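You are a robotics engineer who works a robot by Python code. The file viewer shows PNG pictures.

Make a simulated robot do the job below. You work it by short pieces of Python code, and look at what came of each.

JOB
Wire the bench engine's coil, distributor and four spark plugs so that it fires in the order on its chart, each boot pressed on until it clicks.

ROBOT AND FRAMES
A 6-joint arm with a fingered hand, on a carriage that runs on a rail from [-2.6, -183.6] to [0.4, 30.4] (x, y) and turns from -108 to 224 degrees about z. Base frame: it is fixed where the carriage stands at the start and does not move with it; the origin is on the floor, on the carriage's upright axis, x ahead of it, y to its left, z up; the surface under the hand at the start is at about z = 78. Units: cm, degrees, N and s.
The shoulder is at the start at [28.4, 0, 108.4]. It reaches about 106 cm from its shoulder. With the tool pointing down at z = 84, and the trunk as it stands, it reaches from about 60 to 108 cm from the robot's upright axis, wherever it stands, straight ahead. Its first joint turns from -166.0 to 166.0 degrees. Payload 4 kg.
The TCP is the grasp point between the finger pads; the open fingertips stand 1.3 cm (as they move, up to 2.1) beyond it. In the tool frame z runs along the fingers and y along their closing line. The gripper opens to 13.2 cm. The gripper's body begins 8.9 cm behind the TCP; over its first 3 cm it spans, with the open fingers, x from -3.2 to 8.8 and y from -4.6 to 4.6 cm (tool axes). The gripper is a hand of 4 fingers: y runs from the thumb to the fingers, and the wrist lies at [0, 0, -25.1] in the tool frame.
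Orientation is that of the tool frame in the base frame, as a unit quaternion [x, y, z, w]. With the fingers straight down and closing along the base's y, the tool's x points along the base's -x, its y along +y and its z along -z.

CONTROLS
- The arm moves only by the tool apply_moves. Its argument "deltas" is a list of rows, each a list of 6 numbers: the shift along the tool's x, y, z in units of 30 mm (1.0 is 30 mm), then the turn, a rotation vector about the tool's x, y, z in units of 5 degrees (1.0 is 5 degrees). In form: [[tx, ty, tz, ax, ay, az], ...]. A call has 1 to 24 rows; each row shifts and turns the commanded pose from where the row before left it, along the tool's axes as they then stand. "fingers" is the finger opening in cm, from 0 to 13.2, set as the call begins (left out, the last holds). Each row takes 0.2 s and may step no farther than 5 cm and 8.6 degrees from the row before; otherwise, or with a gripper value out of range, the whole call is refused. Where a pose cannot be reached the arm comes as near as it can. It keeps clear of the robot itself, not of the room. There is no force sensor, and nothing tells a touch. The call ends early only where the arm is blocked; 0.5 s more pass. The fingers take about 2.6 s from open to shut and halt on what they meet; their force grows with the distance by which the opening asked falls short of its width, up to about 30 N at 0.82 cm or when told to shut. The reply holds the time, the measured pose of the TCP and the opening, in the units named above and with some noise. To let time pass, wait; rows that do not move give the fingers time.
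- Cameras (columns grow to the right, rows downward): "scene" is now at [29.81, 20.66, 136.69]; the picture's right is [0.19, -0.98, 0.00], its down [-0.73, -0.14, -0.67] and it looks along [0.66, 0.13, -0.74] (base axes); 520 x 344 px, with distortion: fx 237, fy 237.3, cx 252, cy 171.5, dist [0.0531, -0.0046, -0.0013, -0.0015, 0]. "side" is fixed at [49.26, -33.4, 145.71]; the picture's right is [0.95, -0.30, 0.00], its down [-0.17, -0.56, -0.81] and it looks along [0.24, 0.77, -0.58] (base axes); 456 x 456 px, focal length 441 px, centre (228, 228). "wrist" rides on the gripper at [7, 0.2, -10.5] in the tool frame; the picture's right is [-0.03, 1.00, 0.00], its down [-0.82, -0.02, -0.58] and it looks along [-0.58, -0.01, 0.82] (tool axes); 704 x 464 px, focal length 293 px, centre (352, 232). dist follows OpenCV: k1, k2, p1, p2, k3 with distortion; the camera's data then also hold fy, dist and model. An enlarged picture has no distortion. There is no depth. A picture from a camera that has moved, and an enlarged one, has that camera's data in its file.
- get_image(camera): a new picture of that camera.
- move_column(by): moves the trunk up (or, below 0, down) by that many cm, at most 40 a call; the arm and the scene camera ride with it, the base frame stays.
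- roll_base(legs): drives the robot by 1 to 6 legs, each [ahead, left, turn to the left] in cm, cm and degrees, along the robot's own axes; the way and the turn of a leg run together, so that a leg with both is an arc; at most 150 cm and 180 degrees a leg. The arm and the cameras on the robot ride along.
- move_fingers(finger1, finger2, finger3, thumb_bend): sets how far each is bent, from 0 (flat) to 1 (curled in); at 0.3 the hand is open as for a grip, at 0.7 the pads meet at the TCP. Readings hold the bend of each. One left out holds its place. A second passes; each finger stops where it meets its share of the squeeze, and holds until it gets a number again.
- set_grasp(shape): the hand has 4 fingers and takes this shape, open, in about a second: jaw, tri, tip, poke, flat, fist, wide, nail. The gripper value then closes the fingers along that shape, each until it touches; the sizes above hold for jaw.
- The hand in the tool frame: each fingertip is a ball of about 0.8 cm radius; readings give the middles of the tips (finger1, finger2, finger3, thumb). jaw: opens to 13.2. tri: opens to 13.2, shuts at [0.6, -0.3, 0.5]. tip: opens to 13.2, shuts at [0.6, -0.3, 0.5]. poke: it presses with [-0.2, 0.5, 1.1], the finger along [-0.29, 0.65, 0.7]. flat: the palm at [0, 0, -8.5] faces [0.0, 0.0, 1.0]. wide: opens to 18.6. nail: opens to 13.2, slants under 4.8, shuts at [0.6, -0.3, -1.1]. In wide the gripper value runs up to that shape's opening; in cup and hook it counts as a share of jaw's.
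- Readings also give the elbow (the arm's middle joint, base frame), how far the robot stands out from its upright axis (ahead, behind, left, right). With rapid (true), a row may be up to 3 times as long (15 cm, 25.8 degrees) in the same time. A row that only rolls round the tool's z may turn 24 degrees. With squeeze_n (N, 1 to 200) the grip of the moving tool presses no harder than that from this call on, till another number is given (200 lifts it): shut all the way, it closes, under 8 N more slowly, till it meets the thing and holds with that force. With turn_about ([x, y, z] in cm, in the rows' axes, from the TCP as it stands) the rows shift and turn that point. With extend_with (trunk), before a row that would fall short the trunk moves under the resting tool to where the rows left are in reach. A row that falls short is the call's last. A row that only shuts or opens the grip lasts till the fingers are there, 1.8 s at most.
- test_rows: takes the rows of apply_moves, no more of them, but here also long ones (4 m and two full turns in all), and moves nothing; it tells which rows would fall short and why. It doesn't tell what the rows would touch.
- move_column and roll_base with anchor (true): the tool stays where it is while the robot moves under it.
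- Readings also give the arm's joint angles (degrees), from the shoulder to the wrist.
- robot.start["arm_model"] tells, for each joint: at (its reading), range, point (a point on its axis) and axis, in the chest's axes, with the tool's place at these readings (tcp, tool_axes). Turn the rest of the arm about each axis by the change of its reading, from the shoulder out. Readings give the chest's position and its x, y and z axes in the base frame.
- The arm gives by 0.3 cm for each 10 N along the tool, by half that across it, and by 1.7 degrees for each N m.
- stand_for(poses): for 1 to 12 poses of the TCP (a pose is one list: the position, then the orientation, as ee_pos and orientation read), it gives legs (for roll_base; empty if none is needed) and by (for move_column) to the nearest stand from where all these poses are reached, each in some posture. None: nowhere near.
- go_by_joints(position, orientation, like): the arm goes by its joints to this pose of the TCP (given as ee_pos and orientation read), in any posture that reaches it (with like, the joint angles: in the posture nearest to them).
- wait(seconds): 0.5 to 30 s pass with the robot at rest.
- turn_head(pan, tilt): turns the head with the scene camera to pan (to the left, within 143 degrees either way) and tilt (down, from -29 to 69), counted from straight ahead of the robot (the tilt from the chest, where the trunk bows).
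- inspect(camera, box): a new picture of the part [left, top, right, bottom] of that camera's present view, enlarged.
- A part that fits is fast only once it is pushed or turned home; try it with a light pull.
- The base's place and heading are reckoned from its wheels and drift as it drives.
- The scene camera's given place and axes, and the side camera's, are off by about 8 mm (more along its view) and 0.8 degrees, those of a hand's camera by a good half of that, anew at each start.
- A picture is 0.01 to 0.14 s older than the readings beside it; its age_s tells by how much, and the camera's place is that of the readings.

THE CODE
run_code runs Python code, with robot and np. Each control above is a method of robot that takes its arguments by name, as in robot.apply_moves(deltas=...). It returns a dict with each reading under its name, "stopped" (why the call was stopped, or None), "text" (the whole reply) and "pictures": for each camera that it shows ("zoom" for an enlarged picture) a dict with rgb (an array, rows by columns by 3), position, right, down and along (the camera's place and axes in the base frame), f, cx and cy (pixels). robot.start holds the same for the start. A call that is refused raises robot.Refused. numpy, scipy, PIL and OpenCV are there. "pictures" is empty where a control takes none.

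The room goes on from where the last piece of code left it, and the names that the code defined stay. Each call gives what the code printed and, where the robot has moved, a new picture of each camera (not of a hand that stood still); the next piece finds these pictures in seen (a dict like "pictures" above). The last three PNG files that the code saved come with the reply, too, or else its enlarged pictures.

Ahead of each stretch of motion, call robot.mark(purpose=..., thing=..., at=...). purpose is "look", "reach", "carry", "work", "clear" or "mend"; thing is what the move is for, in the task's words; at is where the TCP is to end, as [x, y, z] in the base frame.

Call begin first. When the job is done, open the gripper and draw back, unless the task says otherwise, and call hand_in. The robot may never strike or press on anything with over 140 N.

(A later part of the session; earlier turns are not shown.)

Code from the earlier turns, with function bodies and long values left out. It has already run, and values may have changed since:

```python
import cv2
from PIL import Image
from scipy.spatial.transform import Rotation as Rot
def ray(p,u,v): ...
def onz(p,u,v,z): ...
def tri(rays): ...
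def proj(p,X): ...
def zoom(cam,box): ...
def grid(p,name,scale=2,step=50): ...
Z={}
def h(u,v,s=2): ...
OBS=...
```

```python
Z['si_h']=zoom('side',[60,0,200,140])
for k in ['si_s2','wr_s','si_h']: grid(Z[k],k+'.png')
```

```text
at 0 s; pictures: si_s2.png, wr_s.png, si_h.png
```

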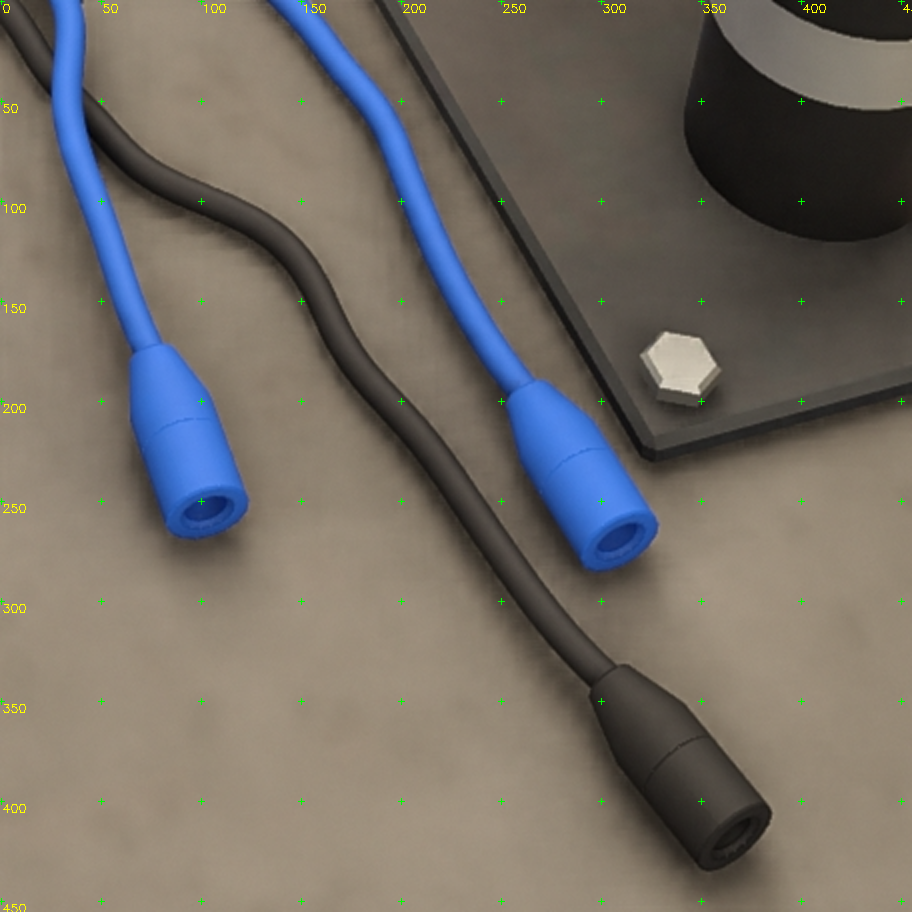

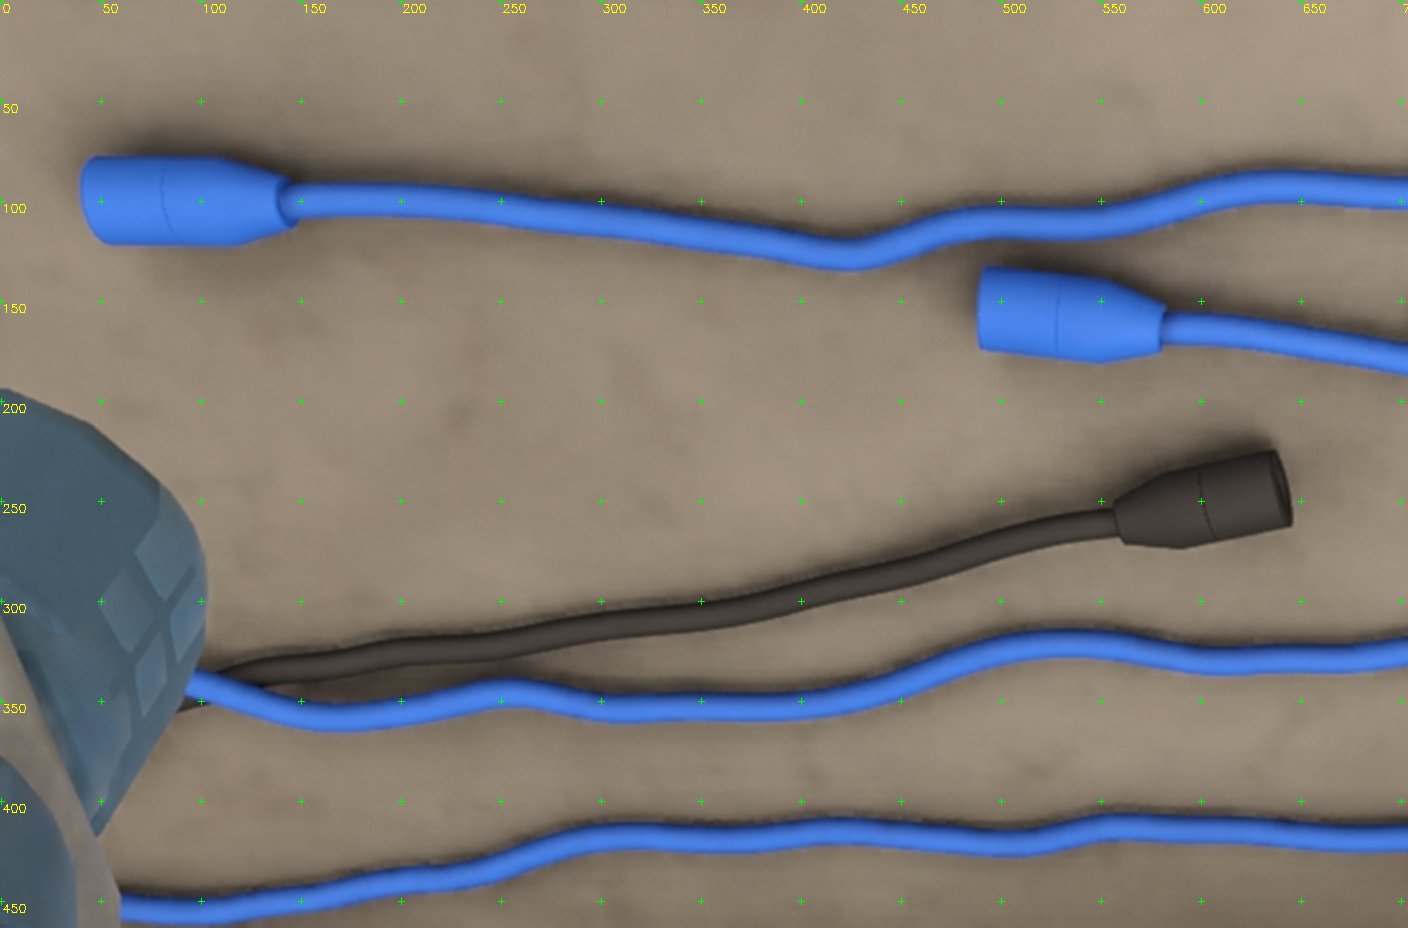

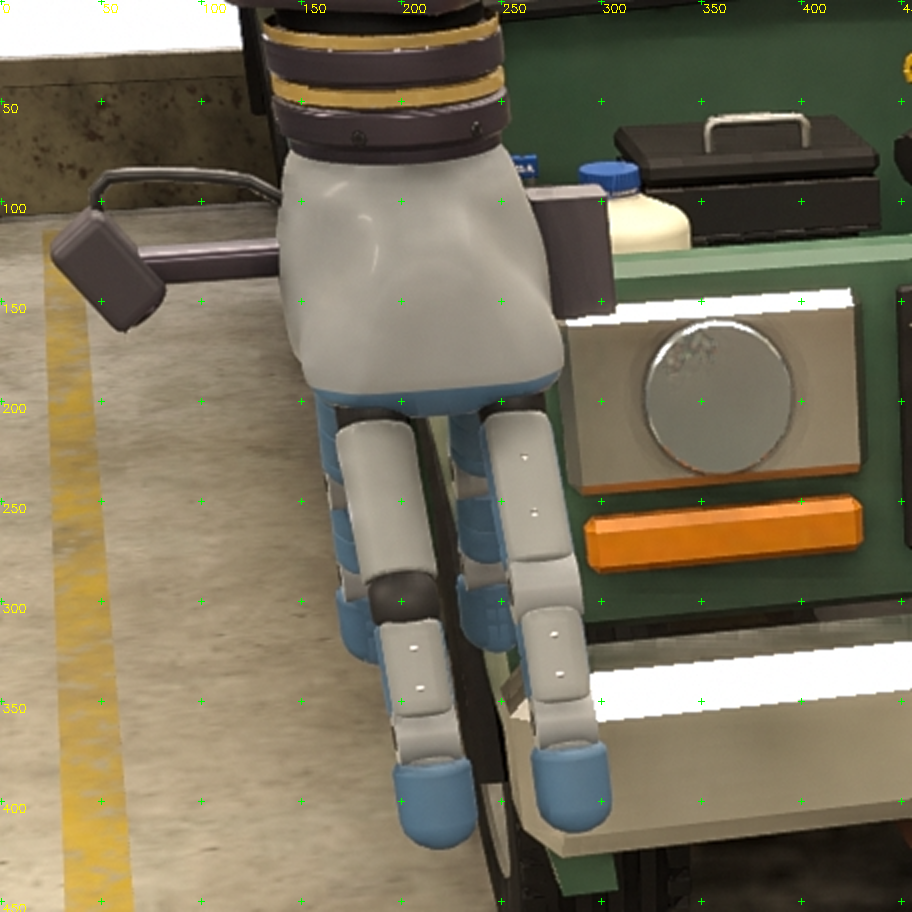

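```python
OBS.update({
'AL_n':{'sc_l':(326,476),'si_l':(140,302),'wr_l':(746,231)},
'BL_n':{'sc_l':(436,284),'si_l':(359,243)},
'CL_n':{'sc_l':(773,249),'si_l':(538,371),'wr_l':(151,778)},
'DL_n':{'sc_p':(543,658),'si_p':(148,827)},
'AS_n':{'sc_s':(734,586),'si_s':(213,712),'wr_s':(287,202)},
'AS_m':{'sc_s':(864,612),'si_s':(255,838),'wr_s':(95,200)},
'BS_n':{'sc_s':(172,399),'si_s':(144,203),'wr_s':(1163,328)},
'BS_m':{'sc_s':(287,432),'si_s':(164,299),'wr_s':(983,308)},
'K1_n':{'sc_s':(260,292),'si_s':(323,208),'wr_s':(1119,523)},
'K1_m':{'sc_s':(141,292),'si_s':(257,128),'wr_s':(1283,488)},
'CS_n':{'sc_s2':(435,540),'si_s2':(149,353)},
'CS_m':{'sc_s2':(575,577),'si_s2':(207,510)},
'DS_n':{'sc_s2':(556,359),'si_s2':(526,391)},
'DS_m':{'sc_s2':(693,375),'si_s2':(620,540)},
'K2_n':{'sc_s2':(797,438),'si_s2':(608,682)},
'K2_m':{'sc_s2':(935,440),'si_s2':(736,835)},
'bolt1':{'sc_l':(729,25),'si_l':(744,215)},
'bolt2':{'sc_s2':(576,267),'si_s2':(680,362)},
'AL_m':{'sc_l':(122,436),'si_l':(107,205),'wr_l':(1130,235)},
'BL_m':{'sc_l':(262,232),'si_l':(342,146)},
'CL_m':{'sc_l':(585,215),'si_l':(490,268)},
'DL_m':{'sc_p':(377,636),'si_p':(74,712)},
})
from scipy.optimize import least_squares
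def adj(p,dp,dr):
    R=Rot.from_rotvec(np.radians(dr)).as_matrix()
    q=dict(p); q['position']=p['position']+dp
    for k in('right','down','along'): q[k]=R@p[k]
    return q
names=list(OBS)
X0=np.array([tri([ray(Z[k],*h(*uv)) for k,uv in OBS[n].items()])[0] for n in names])
cams=['sc','si','wr']
def resid(x):
    C=x[:18].reshape(3,6); X=x[18:].reshape(-1,3); r=[]
    ZZ={k:adj(Z[k],C[cams.index(k[:2]),:3],C[cams.index(k[:2]),3:]) for k in Z}
    D=dict(zip(names,X))
    for n in names:
        for k,uv in OBS[n].items():
            s=1.0 if n[0] in 'TP' or n=='CO' or n[0]=='b' else (2.0 if not n.endswith('L_m') else 4)
            r+=list((proj(ZZ[k],D[n])-h(*uv))/s)
    for i,s in enumerate([.8,.8,.45]):
        r+=list(C[i,:3]/(s*.7)); r+=list(C[i,3:]/(s*.7))
    for g,s in [(['P1','P2','P3','P4'],.02),(['T1','T2','T3','T4','TC'],.02),(['bolt1','bolt2'],.03),(['AS_m','BS_m','K1_m','CS_m','DS_m','K2_m'],.08)]:
        z=np.array([D[n][2] for n in g]); r+=list((z-z.mean())/s)
    return np.array(r)
sol=least_squares(resid,np.r_[np.zeros(18),X0.ravel()])
print(sol.cost, sol.x[:18].reshape(3,6).round(2))
D=dict(zip(names,sol.x[18:].reshape(-1,3)))
for n in names: print(n,D[n].round(2))
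CAM0=sol.x[:18].reshape(3,6).copy()
```

```text
6.427740603344381 [[-0.21  0.7  -0.27  0.45  0.25  0.66]
 [ 0.04 -0.13  0.35 -0.05 -0.26 -0.41]
 [ 0.05 -0.18 -0.03  0.16 -0.06  0.01]]
T1 [87.33 32.97 93.32]
T3 [92.09 32.92 93.32]
TC [89.67 30.55 93.32]
T4 [92.04 28.13 93.32]
T2 [87.28 28.18 93.32]
CO [89.52 14.15 93.32]
P1 [87.77 72.88 92.18]
P2 [87.69 63.96 92.18]
P3 [87.59 54.98 92.18]
P4 [87.5  46.03 92.18]
AL_n [66.12 81.95 79.  ]
BL_n [73.15 83.59 78.96]
CL_n [76.35 74.72 78.96]
DL_n [78.91 55.82 78.97]
AS_n [64.19 25.19 79.05]
AS_m [64.06 21.51 79.07]
BS_n [67.11 42.13 79.02]
BS_m [66.64 38.53 79.01]
K1_n [71.42 40.75 78.91]
K1_m [70.67 44.28 78.99]
CS_n [73.71 12.96 79.28]
CS_m [73.45  9.39 79.01]
DS_n [80.62  9.97 79.09]
DS_m [80.81  6.34 79.03]
K2_n [79.15  3.68 78.98]
K2_m [79.83  0.15 79.02]
bolt1 [84.62 81.09 79.39]
bolt2 [83.79  9.5  79.39]
AL_m [66.39 88.56 78.8 ]
BL_m [74.15 90.18 78.76]
CL_m [76.6  81.1  78.87]
DL_m [78.58 61.91 79.13]
at 0 s; pictures: none, as the robot has not moved
```

```python
AM=robot.start['arm_model']
IDX=[0,1,3,4,5,6]
AT=np.array(AM['at'])[IDX]; PT=np.array(AM['point'])[IDX]; AX=np.array(AM['axis'])[IDX]; AX/=np.linalg.norm(AX,axis=1)[:,None]
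RNG=np.array(AM['range'])[IDX]
T0p=np.array(AM['tcp']); T0R=Rot.from_matrix(np.array(AM['tool_axes']).T).as_matrix()
def rodr(a,t):
    K=np.array([[0,-a[2],a[1]],[a[2],0,-a[0]],[-a[1],a[0],0]]); return np.eye(3)+np.sin(t)*K+(1-np.cos(t))*K@K
def fk(q,full=False):
    R=np.eye(3); t=np.zeros(3); pts=[];axs=[]
    for i in range(6):
        pts.append(R@PT[i]+t); axs.append(R@AX[i])
        Ri=rodr(AX[i],np.radians(q[i]-AT[i])); t=t+R@(PT[i]-Ri@PT[i]); R=R@Ri
    p=R@T0p+t; Rm=R@T0R
    return (p,Rm,np.array(pts),np.array(axs)) if full else (p,Rm)
def ik(p,R,q0,chest,it=60):
    q=np.array(q0,float); p=np.array(p)-chest
    for _ in range(it):
        pp,RR,pts,axs=fk(q,True)
        e=np.r_[p-pp,20*Rot.from_matrix(R@RR.T).as_rotvec()]
        if np.linalg.norm(e)<1e-3: break
        J=np.array([np.r_[np.cross(axs[i],pp-pts[i]),20*axs[i]] for i in range(6)]).T
        dq=np.degrees(np.linalg.solve(J.T@J+0.05*np.eye(6),J.T@e))
        q+=dq*min(1,20/np.abs(dq).max())
    return q,np.linalg.norm(e)
def margin(q): return np.minimum(q-RNG[:,0],RNG[:,1]-q).min()
ZU=np.array([0,0,1.])
def pickR(m,al):
    m=np.array([m[0],m[1],0.]);m/=np.linalg.norm(m);a=np.radians(al)
    z=np.sin(a)*m-np.cos(a)*ZU; x=np.cos(a)*m+np.sin(a)*ZU
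    return np.c_[x,np.cross(z,x),z]
def placeR(psi,al):
    d=np.array([np.cos(np.radians(psi)),np.sin(np.radians(psi)),0]);a=np.radians(al)
    z=np.cos(a)*d-np.sin(a)*ZU; x=-np.sin(a)*d-np.cos(a)*ZU
    return np.c_[x,np.cross(z,x),z]
G=np.array([-1.8,0,0.9])
from scipy.spatial.transform import Slerp
def track(poses,q0,chest,n=12):
    q=np.array(q0,float); out=[]
    for (p0,R0),(p1,R1) in zip(poses[:-1],poses[1:]):
        sl=Slerp([0,1],Rot.from_matrix([R0,R1]))
        for s in np.linspace(0,1,n+1)[1:]:
            q,e=ik(p0+(p1-p0)*s,sl(s).as_matrix(),q,chest); out.append(np.r_[q,e])
    return np.array(out)
np.set_printoptions(suppress=True,linewidth=160,precision=2)
for chest in [np.array([28.32,0,108.4]),np.array([28.7,28,108.4]),np.array([28.7,28,122.4])]:
  print('chest',chest)
  for al in [55]:
    for b,t,psi in [('DL','P3',20),('DS','T3',0),('BL','P4',20),('BS','T4',0),('K1','TC',0),('K2','CO',0),('CL','P1',20),('CS','T1',0),('AL','P2',20),('AS','T2',0)]:
        m=D[b+'_m']-D[b+'_n']; c=(D[b+'_m']+D[b+'_n'])/2
        R1=pickR(m,al); p1=c-R1@G; R2=placeR(psi,al); p2=D[t]+[0,0,1]-R2@G
        q2,e=ik(p2,R2,[-20,20,80,0,45,0],chest)
        tr=track([(p2,R2),(p1+[0,0,8],R1),(p1,R1)],q2,chest)
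        print(b,t,'place',q2.round(0),round(e,2),'pick',tr[-1].round(0),'marg',round(min(margin(x[:6]) for x in tr)),'min|J5|',np.abs(tr[:,4]).min().round(0))
```

```text
chest [ 28.32   0.   108.4 ]
DL P3 place [-48.  48.  81. -40.  25. -29.] 0.0 pick [-37.  63.  82.  94.  43. -46.   0.] marg 55 min|J5| 28.0
DS T3 place [-35.  38.  99. -57.  23.  -6.] 0.0 pick [ -29.   58.   95.  -52.   69. -116.    0.] marg 42 min|J5| 26.0
BL P4 place [-43.  41.  96. -50.  17. -22.] 0.0 pick [-58.  90.  20.  49.  26.  29.   0.] marg 18 min|J5| 21.0
BS T4 place [-31.  35. 105. -63.  19.  -3.] 0.0 pick [ -56.   74.   57.  -22.  101. -111.    0.] marg 10 min|J5| 24.0
K1 TC place [-34.  35. 106. -64.  21.   2.] 0.0 pick [-26.  54. 108.  91.  53. -68.   0.] marg 37 min|J5| 21.0
K2 CO place [-18.  28. 120. -96.  10.  20.] 0.0 pick [ -25.   54.  108.  -66.   61. -110.    0.] marg 30 min|J5| 12.0
CL P1 place [-57.  76.  22. -24.  55. -44.] 0.17 pick [-51.  76.  51.  82.  30. -15.   0.] marg 13 min|J5| 30.0
CS T1 place [-38.  34. 107. -65.  23.   5.] 0.0 pick [ -34.   57.  100.  -43.   71. -109.    0.] marg 39 min|J5| 25.0
AL P2 place [-53.  58.  60. -32.  36. -35.] 0.0 pick [-60.  77.  50.  85.  22. -11.   0.] marg 38 min|J5| 22.0
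AS T2 place [-34.  31. 112. -72.  19.  10.] 0.0 pick [ -50.   57.   99.  -31.   75. -105.    0.] marg 34 min|J5| 22.0
chest [ 28.7  28.  108.4]
DL P3 place [ -26.   30.  117. -123.    4.   38.] 0.0 pick [-12.  54. 108.  86.  54. -68.   0.] marg 32 min|J5| 5.0
DS T3 place [  -6.   28.  119. -119.    4.   34.] 0.0 pick [  -0.   54.  110.  -81.   56. -110.    0.] marg 30 min|J5| 7.0
BL P4 place [-16.  27. 123. -23.  -6. -70.] 0.0 pick [-43.  57.  98. -56. -38. 115.   0.] marg 15 min|J5| 3.0
BS T4 place [ -0.  28. 120.   2.  -2. -92.] 0.0 pick [ -39.   54.  108.  -38.   69. -103.    0.] marg 28 min|J5| 6.0
K1 TC place [  -3.   26.  124.   24.   -5. -111.] 0.0 pick [  7.  52. 117.  65.  59. -78.   0.] marg 25 min|J5| 4.0
K2 CO place [  17.   27.  120.   98.   10. -203.] 0.0 pick [   7.   52.  116. -100.   52. -104.    0.] marg 7 min|J5| 8.0
CL P1 place [-42.  40.  97. -52.  16. -20.] 0.0 pick [-32.  56. 101. 107.  45. -64.   0.] marg 43 min|J5| 17.0
CS T1 place [  -7.   24.  127. -147.    7.   62.] 0.0 pick [  -4.   51.  118.  -75.   57. -103.    0.] marg 22 min|J5| 5.0
AL P2 place [-35.  34. 109. -71.   9.  -7.] 0.0 pick [-45.  54. 108. 126.  43. -72.   0.] marg 37 min|J5| 11.0
AS T2 place [ -0.  24. 128.   1.  -6. -91.] 0.0 pick [-23.  49. 130. -64.  55. -91.   0.] marg 14 min|J5| 2.0
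chest [ 28.7  28.  122.4]
DL P3 place [-26.  47. 116.  11. -18. -96.] 0.0 pick [-12.  72.  98. -89. -54. 103.   0.] marg 33 min|J5| 5.0
DS T3 place [ -6.  45. 119.  11. -19. -95.] 0.0 pick [  -0.   71.  100.   93.  -55. -280.    0.] marg -113 min|J5| 7.0
BL P4 place [-16.  45. 122.  -6. -22. -88.] 0.0 pick [-43.  74.  88. -50. -42. 106.   0.] marg 28 min|J5| 8.0
BS T4 place [ -0.  45. 119.   0. -19. -90.] 0.0 pick [ -39.   72.   98.  140.  -63. -278.    0.] marg -109 min|J5| 7.0
K1 TC place [ -3.  44. 123.   5. -22. -92.] 0.0 pick [   7.   71.  107. -110.  -56.   93.    0.] marg 25 min|J5| 6.0
K2 CO place [  17.   45.  120.  151.   21. -257.] 0.0 pick [   7.   71.  106.  254.   54. -454.    0.] marg -286 min|J5| 3.0
CL P1 place [ -42.   54.   96. -105.   13.   33.] 0.0 pick [-32.  74.  91. 114.  48. -73.   0.] marg 44 min|J5| 8.0
CS T1 place [ -7.  43. 127.   9. -25. -93.] 0.0 pick [  -4.   70.  108.  100.  -55. -272.    0.] marg -105 min|J5| 9.0
AL P2 place [ -35.   50.  108. -143.   14.   67.] 0.0 pick [-45.  72.  98. 132.  48. -81.   0.] marg 32 min|J5| 3.0
AS T2 place [ -0.  43. 127.   0. -25. -90.] 0.0 pick [ -23.   70.  119.  109.  -52. -260.    0.] marg -93 min|J5| 10.0
at 0 s; pictures: none, as the robot has not moved
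```

```python
ZZ={k:adj(Z[k],CAM0[cams.index(k[:2]),:3],CAM0[cams.index(k[:2]),3:]) for k in Z}
def T(**kw):
    X,res=tri([ray(ZZ[k],*h(*uv)) for k,uv in kw.items()]); return X.round(2),res
def vz(k,uv,xy):
    o,d=ray(ZZ[k],*h(*uv)); t=((np.array(xy[:2])-o[:2])@d[:2])/(d[:2]@d[:2]); return (o+t*d).round(2)
print('label4 TL',T(sc_p=(793,419),si_p=(459,738),wr_p=(222,368)))
print('label1 TL',T(sc_p=(80,318),si_p=(157,281)))
print('block top front right',T(sc_p=(993,418),si_p=(583,860),wr_d=(1223,209)))
print('block top front left',T(sc_p=(2,282),si_p=(138,203)))
print('cover top near right',T(sc_p=(1003,159),si_p=(817,621),wr_d=(1317,710)))
print('cover side near right top',T(sc_p=(986,223),si_p=(769,669),wr_d=(1318,604)))
print('oil cap',T(si_p=(478,72),wr_p=(1172,822)))
print('T2 pin base',vz('si_d',(241,283),D['T2']),'tower base front',vz('si_d',(234,326),D['T2']))
print('T2 pin base',vz('sc_d',(318,233),D['T2']), 'CO pin base', vz('sc_d',(870,246),D['CO']))
print('P4 ins top',vz('si_p',(589,585),D['P4']),'P4 ring',vz('si_p',(585,627),D['P4']),'P4 metal top',vz('si_p',(583,663),D['P4']),'base',vz('si_p',(578,718),D['P4']))
def dia(k,wpx,X): 
    p=ZZ[k]; return round(wpx/2/p['f']*((X-p['position'])@p['along']),2)
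print('pin',dia('si_d',41,D['T2']),'tower top',dia('si_d',86,D['T2']),'cap',dia('si_d',470,D['TC']-[0,0,4]),'coil',dia('si_d',305,D['CO']-[0,0,4]))
print('plug term',dia('si_p',22,D['P4']),'ins',dia('si_p',48,D['P4']))
print('short boot',dia('wr_s',88,D['AS_m']),dia('si_s',79,D['AS_m']),'hole',dia('si_s',42,D['AS_m']),'cable',dia('si_s',27,D['AS_n']))
print('long boot',dia('si_p',81,D['DL_n']),dia('sc_p',58,D['DL_n']))
for n,uv in [('signTL',(148,20)),('signBL',(119,287)),('signTR',(405,118))]: pass
print('sign foot',onz(ZZ['si_d'],*h(850,385),78.4))
Z['sc_hand']=zoom('scene',[0,0,190,140]); grid(Z['sc_hand'],'a.png')
```

```text
label4 TL (array([84.86, 47.55, 86.27]), [0.07, 0.03, 0.05])
label1 TL (array([85.21, 74.45, 86.22]), [0.01, 0.01])
block top front right (array([85.35, 40.55, 87.02]), [0.03, 0.01, 0.02])
block top front left (array([85.39, 77.18, 87.45]), [0.16, 0.16])
cover top near right (array([91.95, 41.82, 92.21]), [0.45, 0.18, 0.3])
cover side near right top (array([90.73, 41.98, 90.82]), [0.09, 0.03, 0.06])
oil cap (array([94.53, 71.57, 93.36]), [0.03, 0.03])
T2 pin base [87.31 28.16 91.79] tower base front [87.3  28.17 90.7 ]
T2 pin base [87.28 28.16 91.78] CO pin base [89.51 14.06 91.79]
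P4 ins top [87.49 46.03 91.46] P4 ring [87.48 46.04 90.19] P4 metal top [87.51 46.03 89.08] base [87.5  46.03 87.37]
pin 0.81 tower top 1.69 cap 9.74 coil 5.46
plug term 0.56 ins 1.22
short boot 1.73 1.68 hole 0.89 cable 0.59
long boot 2.33 2.04
sign foot [108.88  35.39  78.4 ]
at 0 s; pictures: a.png
```

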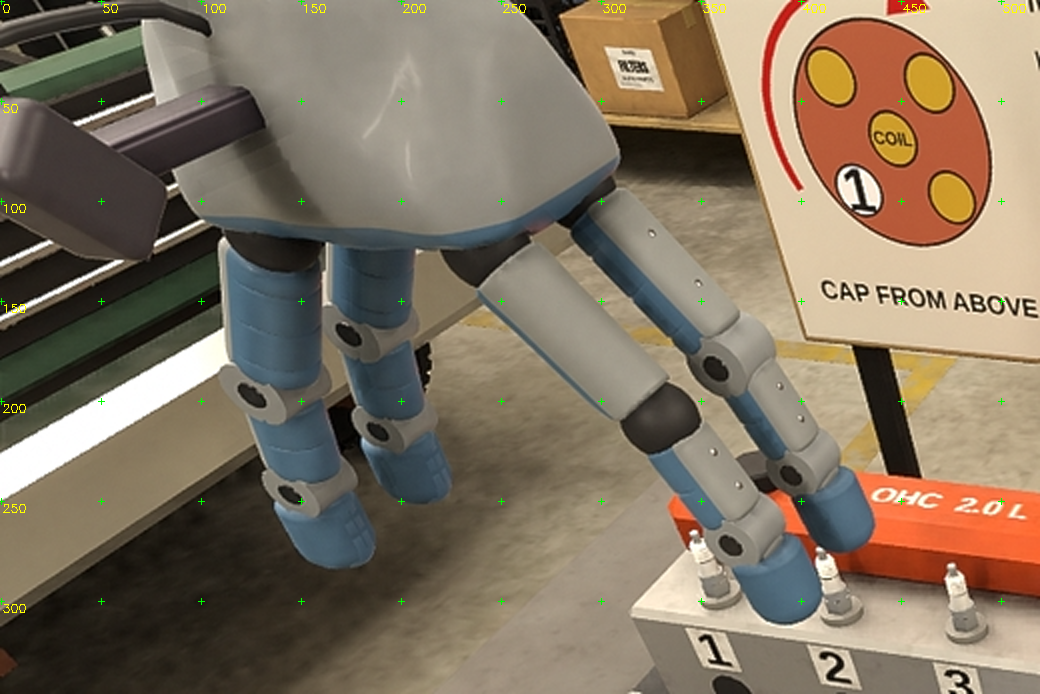

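```python
print('plate corner',T(sc_s2=(612,320),si_s2=(651,438)), onz(ZZ['si_s2'],*h(655,460),78.1))
print('plate corner L',T(sc_l=(686,60),si_l=(700,226)))
def projN(p,X):
    v=X-p['position']; zc=v@p['along']
    x=v@p['right']/zc; y=v@p['down']/zc
    if 'dist' in p and p['dist'] is not None:
        k1,k2,p1,p2,k3=p['dist']; r2=x*x+y*y; s=1+k1*r2+k2*r2*r2+k3*r2**3
        x,y=x*s+2*p1*x*y+p2*(r2+2*x*x), y*s+p1*(r2+2*y*y)+2*p2*x*y
    return np.stack([p['cx']+p['f']*x,p['cy']+p.get('fy',p['f'])*y],-1),zc
def topview(ps,z,name,xr=(56,96),yr=(-6,96),s=13):
    xs=xr[1]-np.arange(int((xr[1]-xr[0])*s))/s; ys=yr[1]-np.arange(int((yr[1]-yr[0])*s))/s
    Xg,Yg=np.meshgrid(xs,ys,indexing='ij'); P=np.stack([Xg,Yg,np.full_like(Xg,z)],-1)
    out=np.zeros(Xg.shape+(3,),np.uint8)
    for p in ps:
        uv,zc=projN(p,P); H,W=p['rgb'].shape[:2]
        ok=(uv[...,0]>=0)&(uv[...,0]<W-1)&(uv[...,1]>=0)&(uv[...,1]<H-1)&(zc>0)
        im=cv2.remap(np.ascontiguousarray(p['rgb']),uv[...,0].astype(np.float32),uv[...,1].astype(np.float32),cv2.INTER_LINEAR)
        out[ok]=im[ok]
    for x in range(int(np.ceil(xr[0]/5)*5),xr[1],5):
        for y in range(int(np.ceil(yr[0]/5)*5),yr[1],5):
            cv2.drawMarker(out,(int((yr[1]-y)*s),int((xr[1]-x)*s)),(0,255,0),cv2.MARKER_CROSS,5,1)
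            if x==int(np.ceil(xr[0]/5)*5): cv2.putText(out,str(y),(int((yr[1]-y)*s)-8,out.shape[0]-4),0,0.4,(255,255,0),1)
        cv2.putText(out,str(x),(2,int((xr[1]-x)*s)+4),0,0.4,(255,255,0),1)
    Image.fromarray(out).save(name)
def A(p,c): i=cams.index(c); return adj(p,CAM0[i,:3],CAM0[i,3:])
topview([A(zoom('scene',b),'sc') for b in ([40,100,220,220],[190,110,370,230])],78.8,'top.png')
```

```text
plate corner (array([82.62,  8.41, 78.77]), [0.02, 0.02]) [82.8   8.35 78.1 ]
plate corner L (array([83.57, 82.27, 78.6 ]), [0.05, 0.05])
at 0 s; pictures: top.png
```

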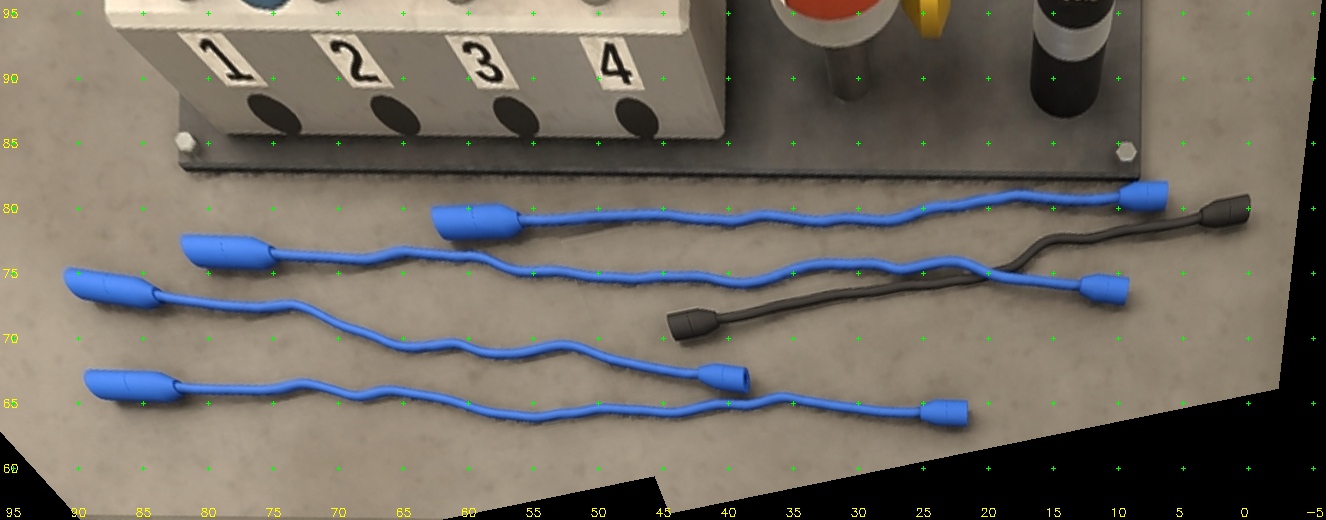

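```python
from scipy.interpolate import PchipInterpolator, CubicSpline
ST={'p':np.array(robot.start['ee_pos'],float),'R':Rot.from_quat(robot.start['orientation']).as_matrix(),'r':robot.start}
def meas(r=None):
    r=r or ST['r']; return np.array(r['ee_pos'],float),Rot.from_quat(r['orientation']).as_matrix()
def gp(): return ST['p']+ST['R']@G
def path(way,v=3.2,w=6.5,ease=True,nmin=2):
    """way: list of (grip point, R); smooth path from the commanded pose; returns list of (tcp,R)"""
    W=[(gp(),ST['R'])]+[(np.array(a,float),b) for a,b in way]
    P=np.array([a for a,b in W]); Rs=Rot.from_matrix([b for a,b in W])
    d=np.array([max(np.linalg.norm(P[i+1]-P[i])/v,np.degrees((Rs[i+1]*Rs[i].inv()).magnitude())/w,1e-3) for i in range(len(W)-1)])
    s=np.r_[0,np.cumsum(d)]
    fp=PchipInterpolator(s,P) if len(W)>2 else (lambda t: P[0]+(P[1]-P[0])*t/s[-1])
    sl=Slerp(s,Rs)
    n=max(nmin,int(np.ceil(s[-1]+(2 if ease else 0))))
    while True:
        sp=np.ones(n)
        if ease and n>=5: sp[[0,-1]]=.35; sp[[1,-2]]=.7
        t=np.clip(np.cumsum(sp)/sp.sum()*s[-1],0,s[-1])
        out=[(fp(x)-sl(x).as_matrix()@G,sl(x).as_matrix()) for x in t]
        rw=np.array(rows(out))
        if np.linalg.norm(rw[:,:3],axis=1).max()*3<4.8 and np.linalg.norm(rw[:,3:],axis=1).max()*5<8.3: return out
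        n+=1
def rows(poses):
    p,R=ST['p'],ST['R']; o=[]
    for p1,R1 in poses:
        o.append([float(x) for x in np.r_[R.T@(p1-p)/3,np.degrees(Rot.from_matrix(R.T@R1).as_rotvec())/5]]); p,R=p1,R1
    return o
def check(poses,show=True):
    r=ST['r']; q=np.array(r['joint angles'])[IDX]; ch=np.array(r['chest position']); o=[]
    for p,R in poses:
        q1,e=ik(p,R,q,ch); o.append(np.r_[q1,e,np.abs(q1-q).max(),margin(q1)]); q=q1
    o=np.array(o)
    if show: print('n',len(poses),'end q',o[-1,:6].round(0),'err',o[:,6].max().round(2),'max dq',o[:,7].max().round(1),'margin',o[:,8].min().round(0),'min|J5|',np.abs(o[:,4]).min().round(0))
    return o
def report(r):
    ST['r']=r; p,R=meas(r)
    print('t',r['t'],'stopped',r['stopped'],'grip pt',(p+R@G).round(2),'dev',(p-ST['p']).round(2),'rot dev',np.degrees(Rot.from_matrix(R@ST['R'].T).as_rotvec()).round(2),'w',r['width'],'bend',r['bend'],'q',r['joint angles'],'chest',r['chest position'])
def run(poses,**kw):
    for i in range(0,len(poses),24):
        ch=poses[i:i+24]
        r=robot.apply_moves(deltas=rows(ch),**kw); kw.pop('fingers',None)
        ST['p'],ST['R']=ch[-1]
        if r['stopped']:
            print(r['text']); report(r); ST['p'],ST['R']=meas(r); return r
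    report(r); return r
m=np.array([-0.02,1,0]); Rp=pickR(m,45)
g=np.array([79.0,58.2,79.1])
ps=path([(g+[-1,-3,6.5],Rp)])
check(ps); print(robot.test_rows(deltas=rows(ps))['text'])
```

```text
n 18 end q [-37.  52.  89.  77.  36. -28.] err 0.0 max dq 7.0 margin 40.0 min|J5| 36.0
every row is in reach
fingertips at the last pose, as now bent (base frame): [[85.3, 57.8, 88.5], [85.4, 55.2, 85.9], [70.6, 54.9, 85.9], [70.5, 57.5, 88.5]]
at 0 s; pictures: scene, wrist, side
```

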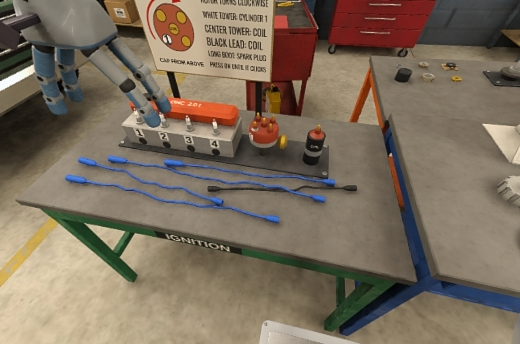

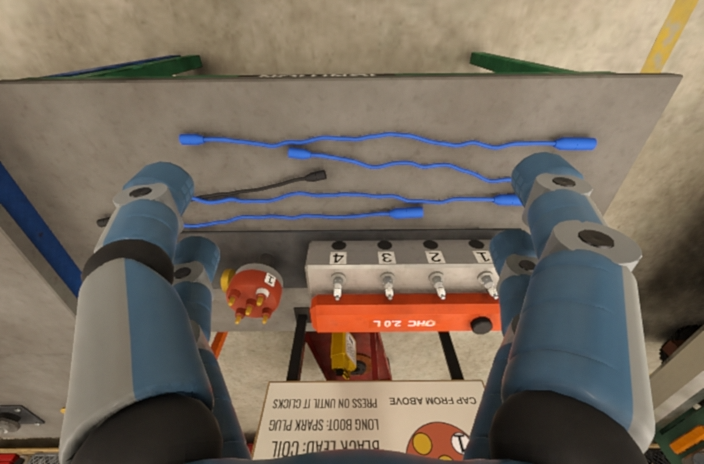

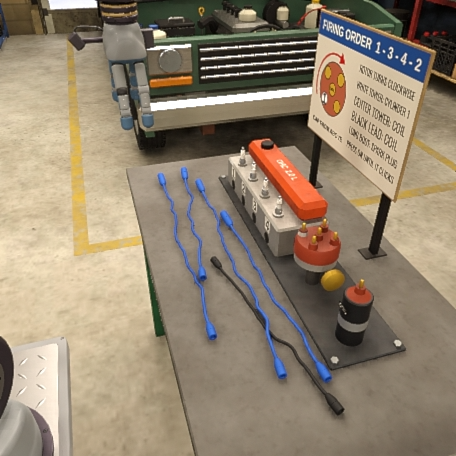

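```python
robot.mark(purpose='reach',thing='long boot of the lead for spark plug 3',at=[float(x) for x in ps[-1][0]])
r=run(ps,fingers=3.2); print(r['fingertips'])
```

```text
t 4.1 stopped None grip pt [78.04 55.22 85.55] dev [ 0.04  0.01 -0.05] rot dev [0.15 0.09 0.12] w 3.27 bend [0.6, 0.6, 0.6, 0.6] q [-37.3, 51.7, 0.0, 88.6, 77.2, 36.1, -28.4] chest [28.32, 0.05, 108.44]
[[1.84, 2.46, 0.46], [-1.84, 2.41, 0.49], [-1.82, -2.45, 0.53], [1.85, -2.43, 0.49]]
at 4 s; pictures: scene, wrist, side
```

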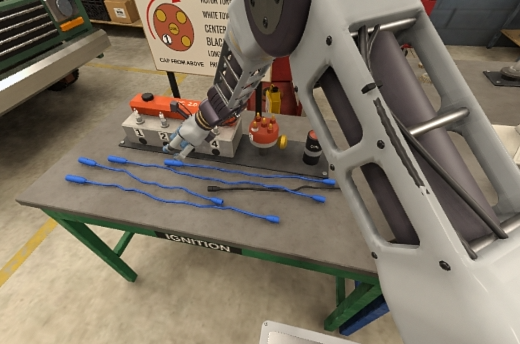

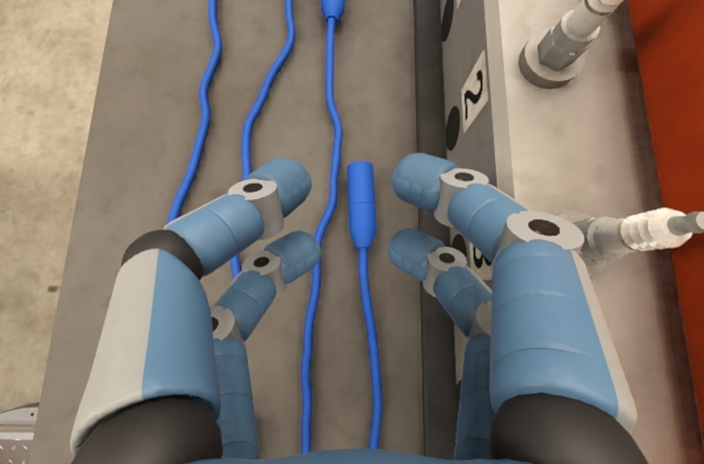

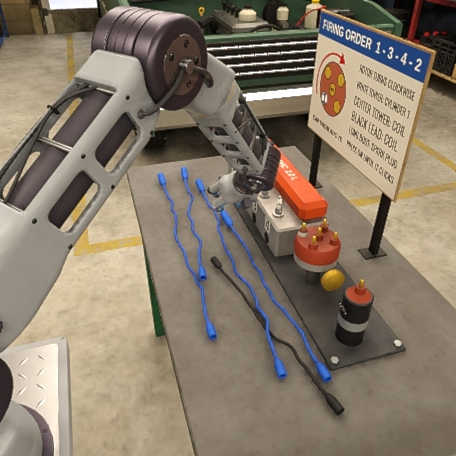

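```python
SH={}   # shots of the wrist camera: name -> (picture, tcp, R)
def wz(name,box):
    r=robot.inspect(camera='wrist',box=[int(b) for b in box]); p=r['pictures']['zoom']
    Z[name]=p; SH[name]=meas(); return p
def intool(p,pose):
    P,R=pose; q=dict(p); q['position']=R.T@(p['position']-P)
    for k in('right','down','along'): q[k]=R.T@p[k]
    return q
for k in ['wr_d','wr_p','wr_l','wr_s']: SH[k]=meas(robot.start)
p=wz('wr1_a',[220,135,500,320]); grid(p,'a.png')
p=wz('wr1_b',[434,0,704,280]); grid(p,'b.png')
for k in ['wr_d','wr1_a']:
    q=intool(Z[k],SH[k]); print([q[x].round(3).tolist() for x in('position','right','down','along')])
print(robot.inspect(camera='wrist',box=[0,0,704,464]).keys())
```

```text
[[6.779, 0.353, -10.441], [-0.024, 1.0, 0.001], [-0.817, -0.02, -0.576], [-0.576, -0.015, 0.817]]
[[7.039, 0.187, -10.478], [-0.026, 1.0, -0.002], [-0.816, -0.023, -0.578], [-0.578, -0.014, 0.816]]
dict_keys(['stopped', 'text', '1.00 times; it has an f, cx and cy of its own', 'pictures'])
at 4 s; pictures: a.png, b.png
```

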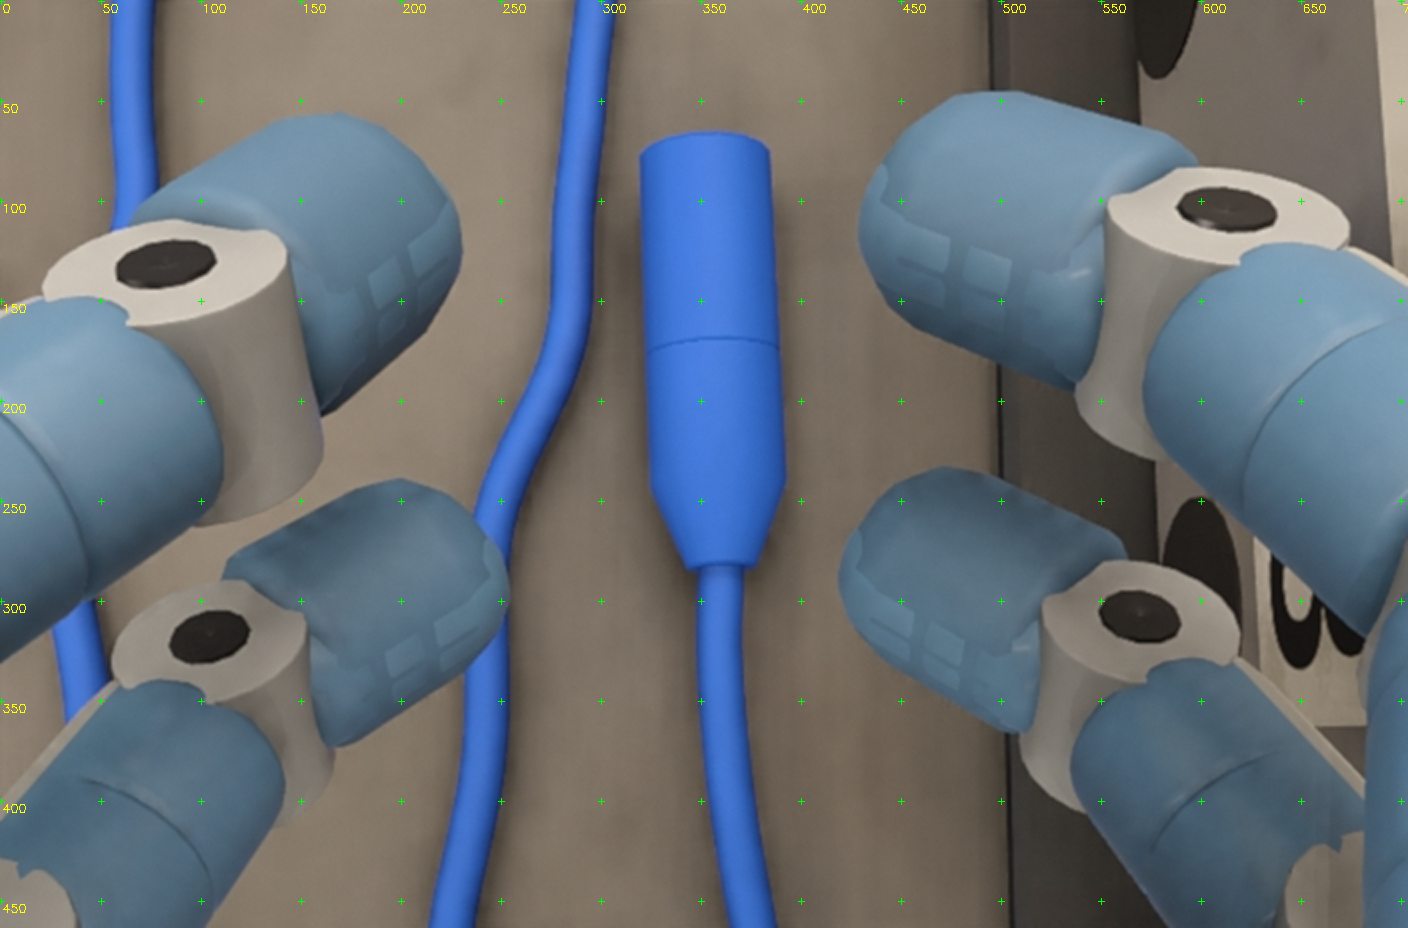

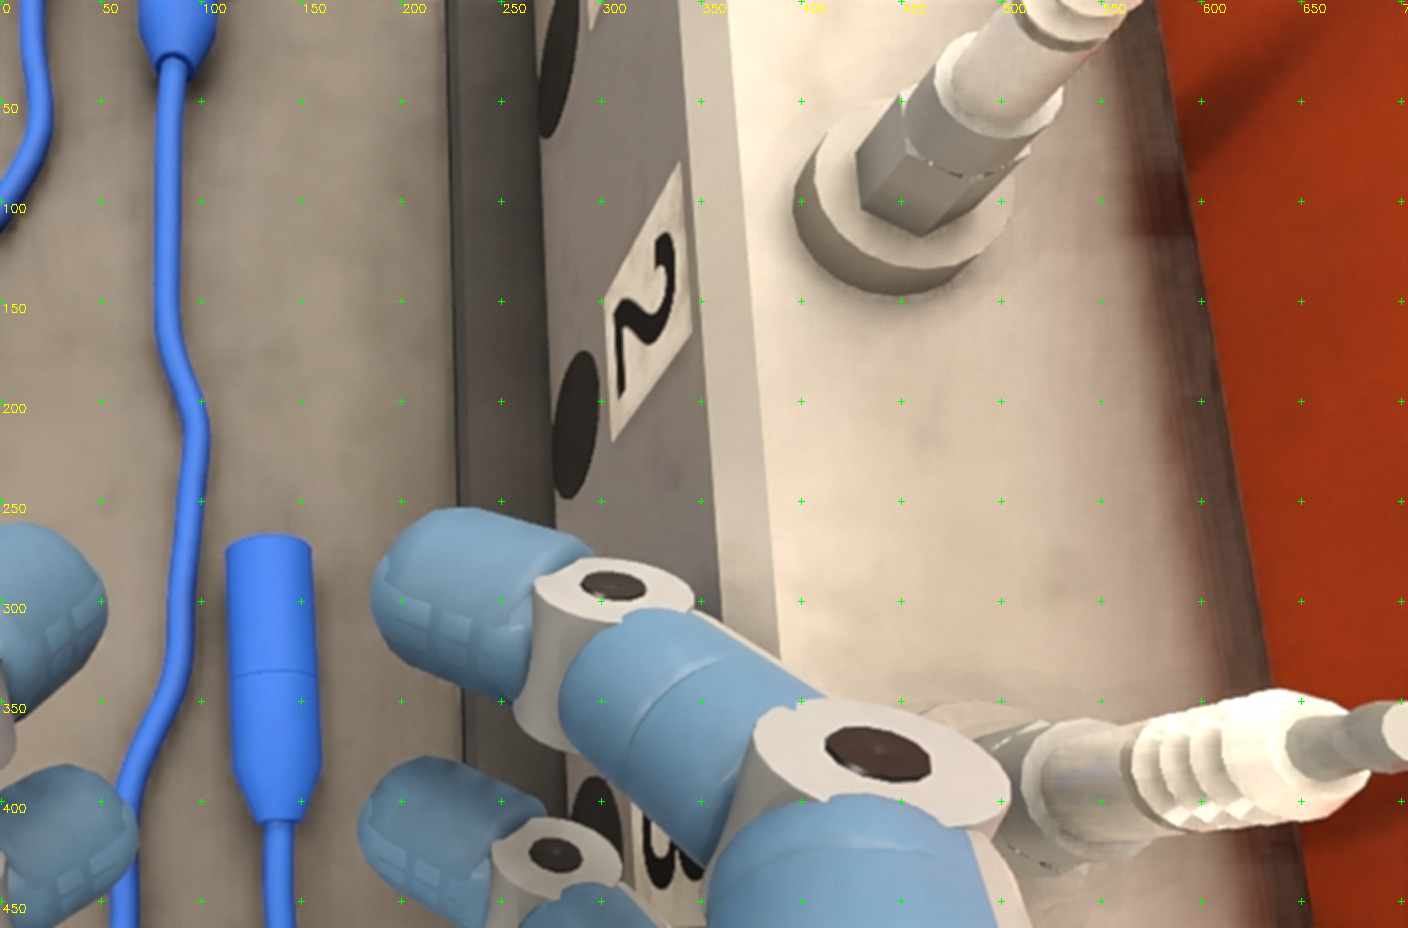

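```python
for i in range(3):
    r=robot.get_image(camera='wrist'); print(r['text'][:300].replace('\n',' | ')); print(r['pictures']['wrist']['position'],r['pictures']['wrist']['along'].round(4).tolist())
print(Z['wr1_a']['position'],Z['wr1_b']['position'],Z['wr_d']['position'],Z['wr_s']['position'])
print(ST['p'],meas()[0])
q=np.array(ST['r']['joint angles'])[IDX]; print(fk(q)[0]+ST['r']['chest position'])
def onplane(p,uv,n,c):
    o,d=ray(p,*h(*uv)); n=np.array(n,float); return o+d*(c-o@n)/(d@n)
qa=intool(Z['wr1_a'],SH['wr1_a']); qb=intool(Z['wr1_b'],SH['wr1_b'])
for nm,uv,x in [('DIP f1',(1227,209),2.8),('DIP th',(166,264),2.8),('DIP f2',(1140,616),-.8),('DIP f3',(209,637),-.8)]: print(nm,onplane(qa,uv,[1,0,0],x))
print('PIP f1',onplane(qb,(878,753),[1,0,0],2.9))
for nm,uv,x in [('in f1',(859,230),1.8),('in th',(462,250),1.8),('in f2',(838,578),-1.8),('in f3',(510,597),-1.8)]: print(nm,onplane(qa,uv,[1,0,0],x))
print('label2', [onplane(Z['wr1_b'],uv,[1,0,0],85.08) for uv in [(680,162),(692,331),(604,287),(612,441)]])
print('P3',onz(Z['wr1_b'],*h(1412,735),92.18))
print('boot',[onz(Z['wr1_a'],*h(*uv),79.05) for uv in [(704,156),(717,480),(721,567)]], 'CLn',onz(Z['wr1_b'],*h(176,62),79))
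print(tri([ray(Z['wr1_b'],*h(176,62)),ray(Z['wr_l'],*h(151,778))]))
```

```text
taken
[78.29 53.39 99.84] [-0.0189, 0.1702, -0.9852]
taken
[78.29 53.39 99.84] [-0.0189, 0.1702, -0.9852]
taken
[78.29 53.39 99.84] [-0.0189, 0.1702, -0.9852]
[78.29 53.39 99.84] [78.29 53.39 99.84] [ 49.59  49.56 126.28] [ 49.59  49.56 126.28]
[77.99 55.84 87.51] [78.03 55.85 87.46]
[77.88 55.94 87.48]
DIP f1 [ 2.8   3.83 -1.45]
DIP th [ 2.8  -3.14 -1.87]
DIP f2 [-0.8   3.85 -1.38]
DIP f3 [-0.8  -3.72 -1.39]
PIP f1 [ 2.9   4.75 -4.61]
in f1 [1.8  1.65 0.46]
in th [ 1.8  -1.56  0.28]
in f2 [-1.8   1.63  0.43]
in f3 [-1.8  -1.48  0.25]
label2 [array([85.08, 65.75, 85.92]), array([85.08, 62.79, 85.85]), array([85.08, 66.05, 82.46]), array([85.08, 62.84, 82.33])]
P3 [87.36 54.98 92.18]
boot [array([78.47, 62.  , 79.05]), array([78.65, 57.08, 79.05]), array([78.7 , 55.83, 79.05])] CLn [76.21 74.92 79.  ]
(array([76.19, 74.7 , 79.11]), [0.08, 0.08])
at 4 s; pictures: none, as the robot has not moved
```

```python
G=np.array([-1.8,0,0.5])
LOG=[(ST['p'].copy(),ST['R'].copy(),ST['r'])]
_report=report
def report(r):
    _report(r); LOG.append((ST['p'].copy(),ST['R'].copy(),r))
def rot(ax,deg): return Rot.from_rotvec(np.array(ax,float)/np.linalg.norm(ax)*np.radians(deg)).as_matrix()
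Rp=rot([0,1,0],-2.5)@pickR([0.01,1,0],45)
g=np.array([78.66,57.75,79.2])
print('tool z',Rp[:,2], 'PIP',g+Rp@(np.array([1.8,5.7,-4.6])-G), g+Rp@(np.array([-1.8,5.7,-4.6])-G))
ps=path([(g+[-0.1,-0.3,2.2],Rp),(g,Rp)],v=1.6)
check(ps)
robot.mark(purpose='reach',thing='long boot of the lead for spark plug 3',at=[float(x) for x in ps[-1][0]])
r=run(ps,fingers=2.7); print(r['fingertips'])
p=wz('wr2_a',[220,135,500,320]); grid(p,'a.png')
```

```text
tool z [ 0.04  0.71 -0.71] PIP [84.08 56.63 85.59] [84.16 54.09 83.05]
n 7 end q [-40.  59.  84.  87.  31. -37.] err 0.0 max dq 2.4 margin 59.0 min|J5| 31.0
t 5.8 stopped None grip pt [78.69 57.88 79.31] dev [0.03 0.13 0.11] rot dev [ 0.07 -0.02 -0.12] w 2.58 bend [0.62, 0.62, 0.62, 0.62] q [-39.8, 59.5, 0.0, 84.1, 86.7, 31.5, -36.9] chest [28.31, 0.04, 108.44]
[[1.75, 2.09, 0.62], [-1.79, 2.1, 0.51], [-1.8, -2.23, 0.56], [1.79, -2.05, 0.58]]
at 6 s; pictures: scene, wrist, side, a.png
```

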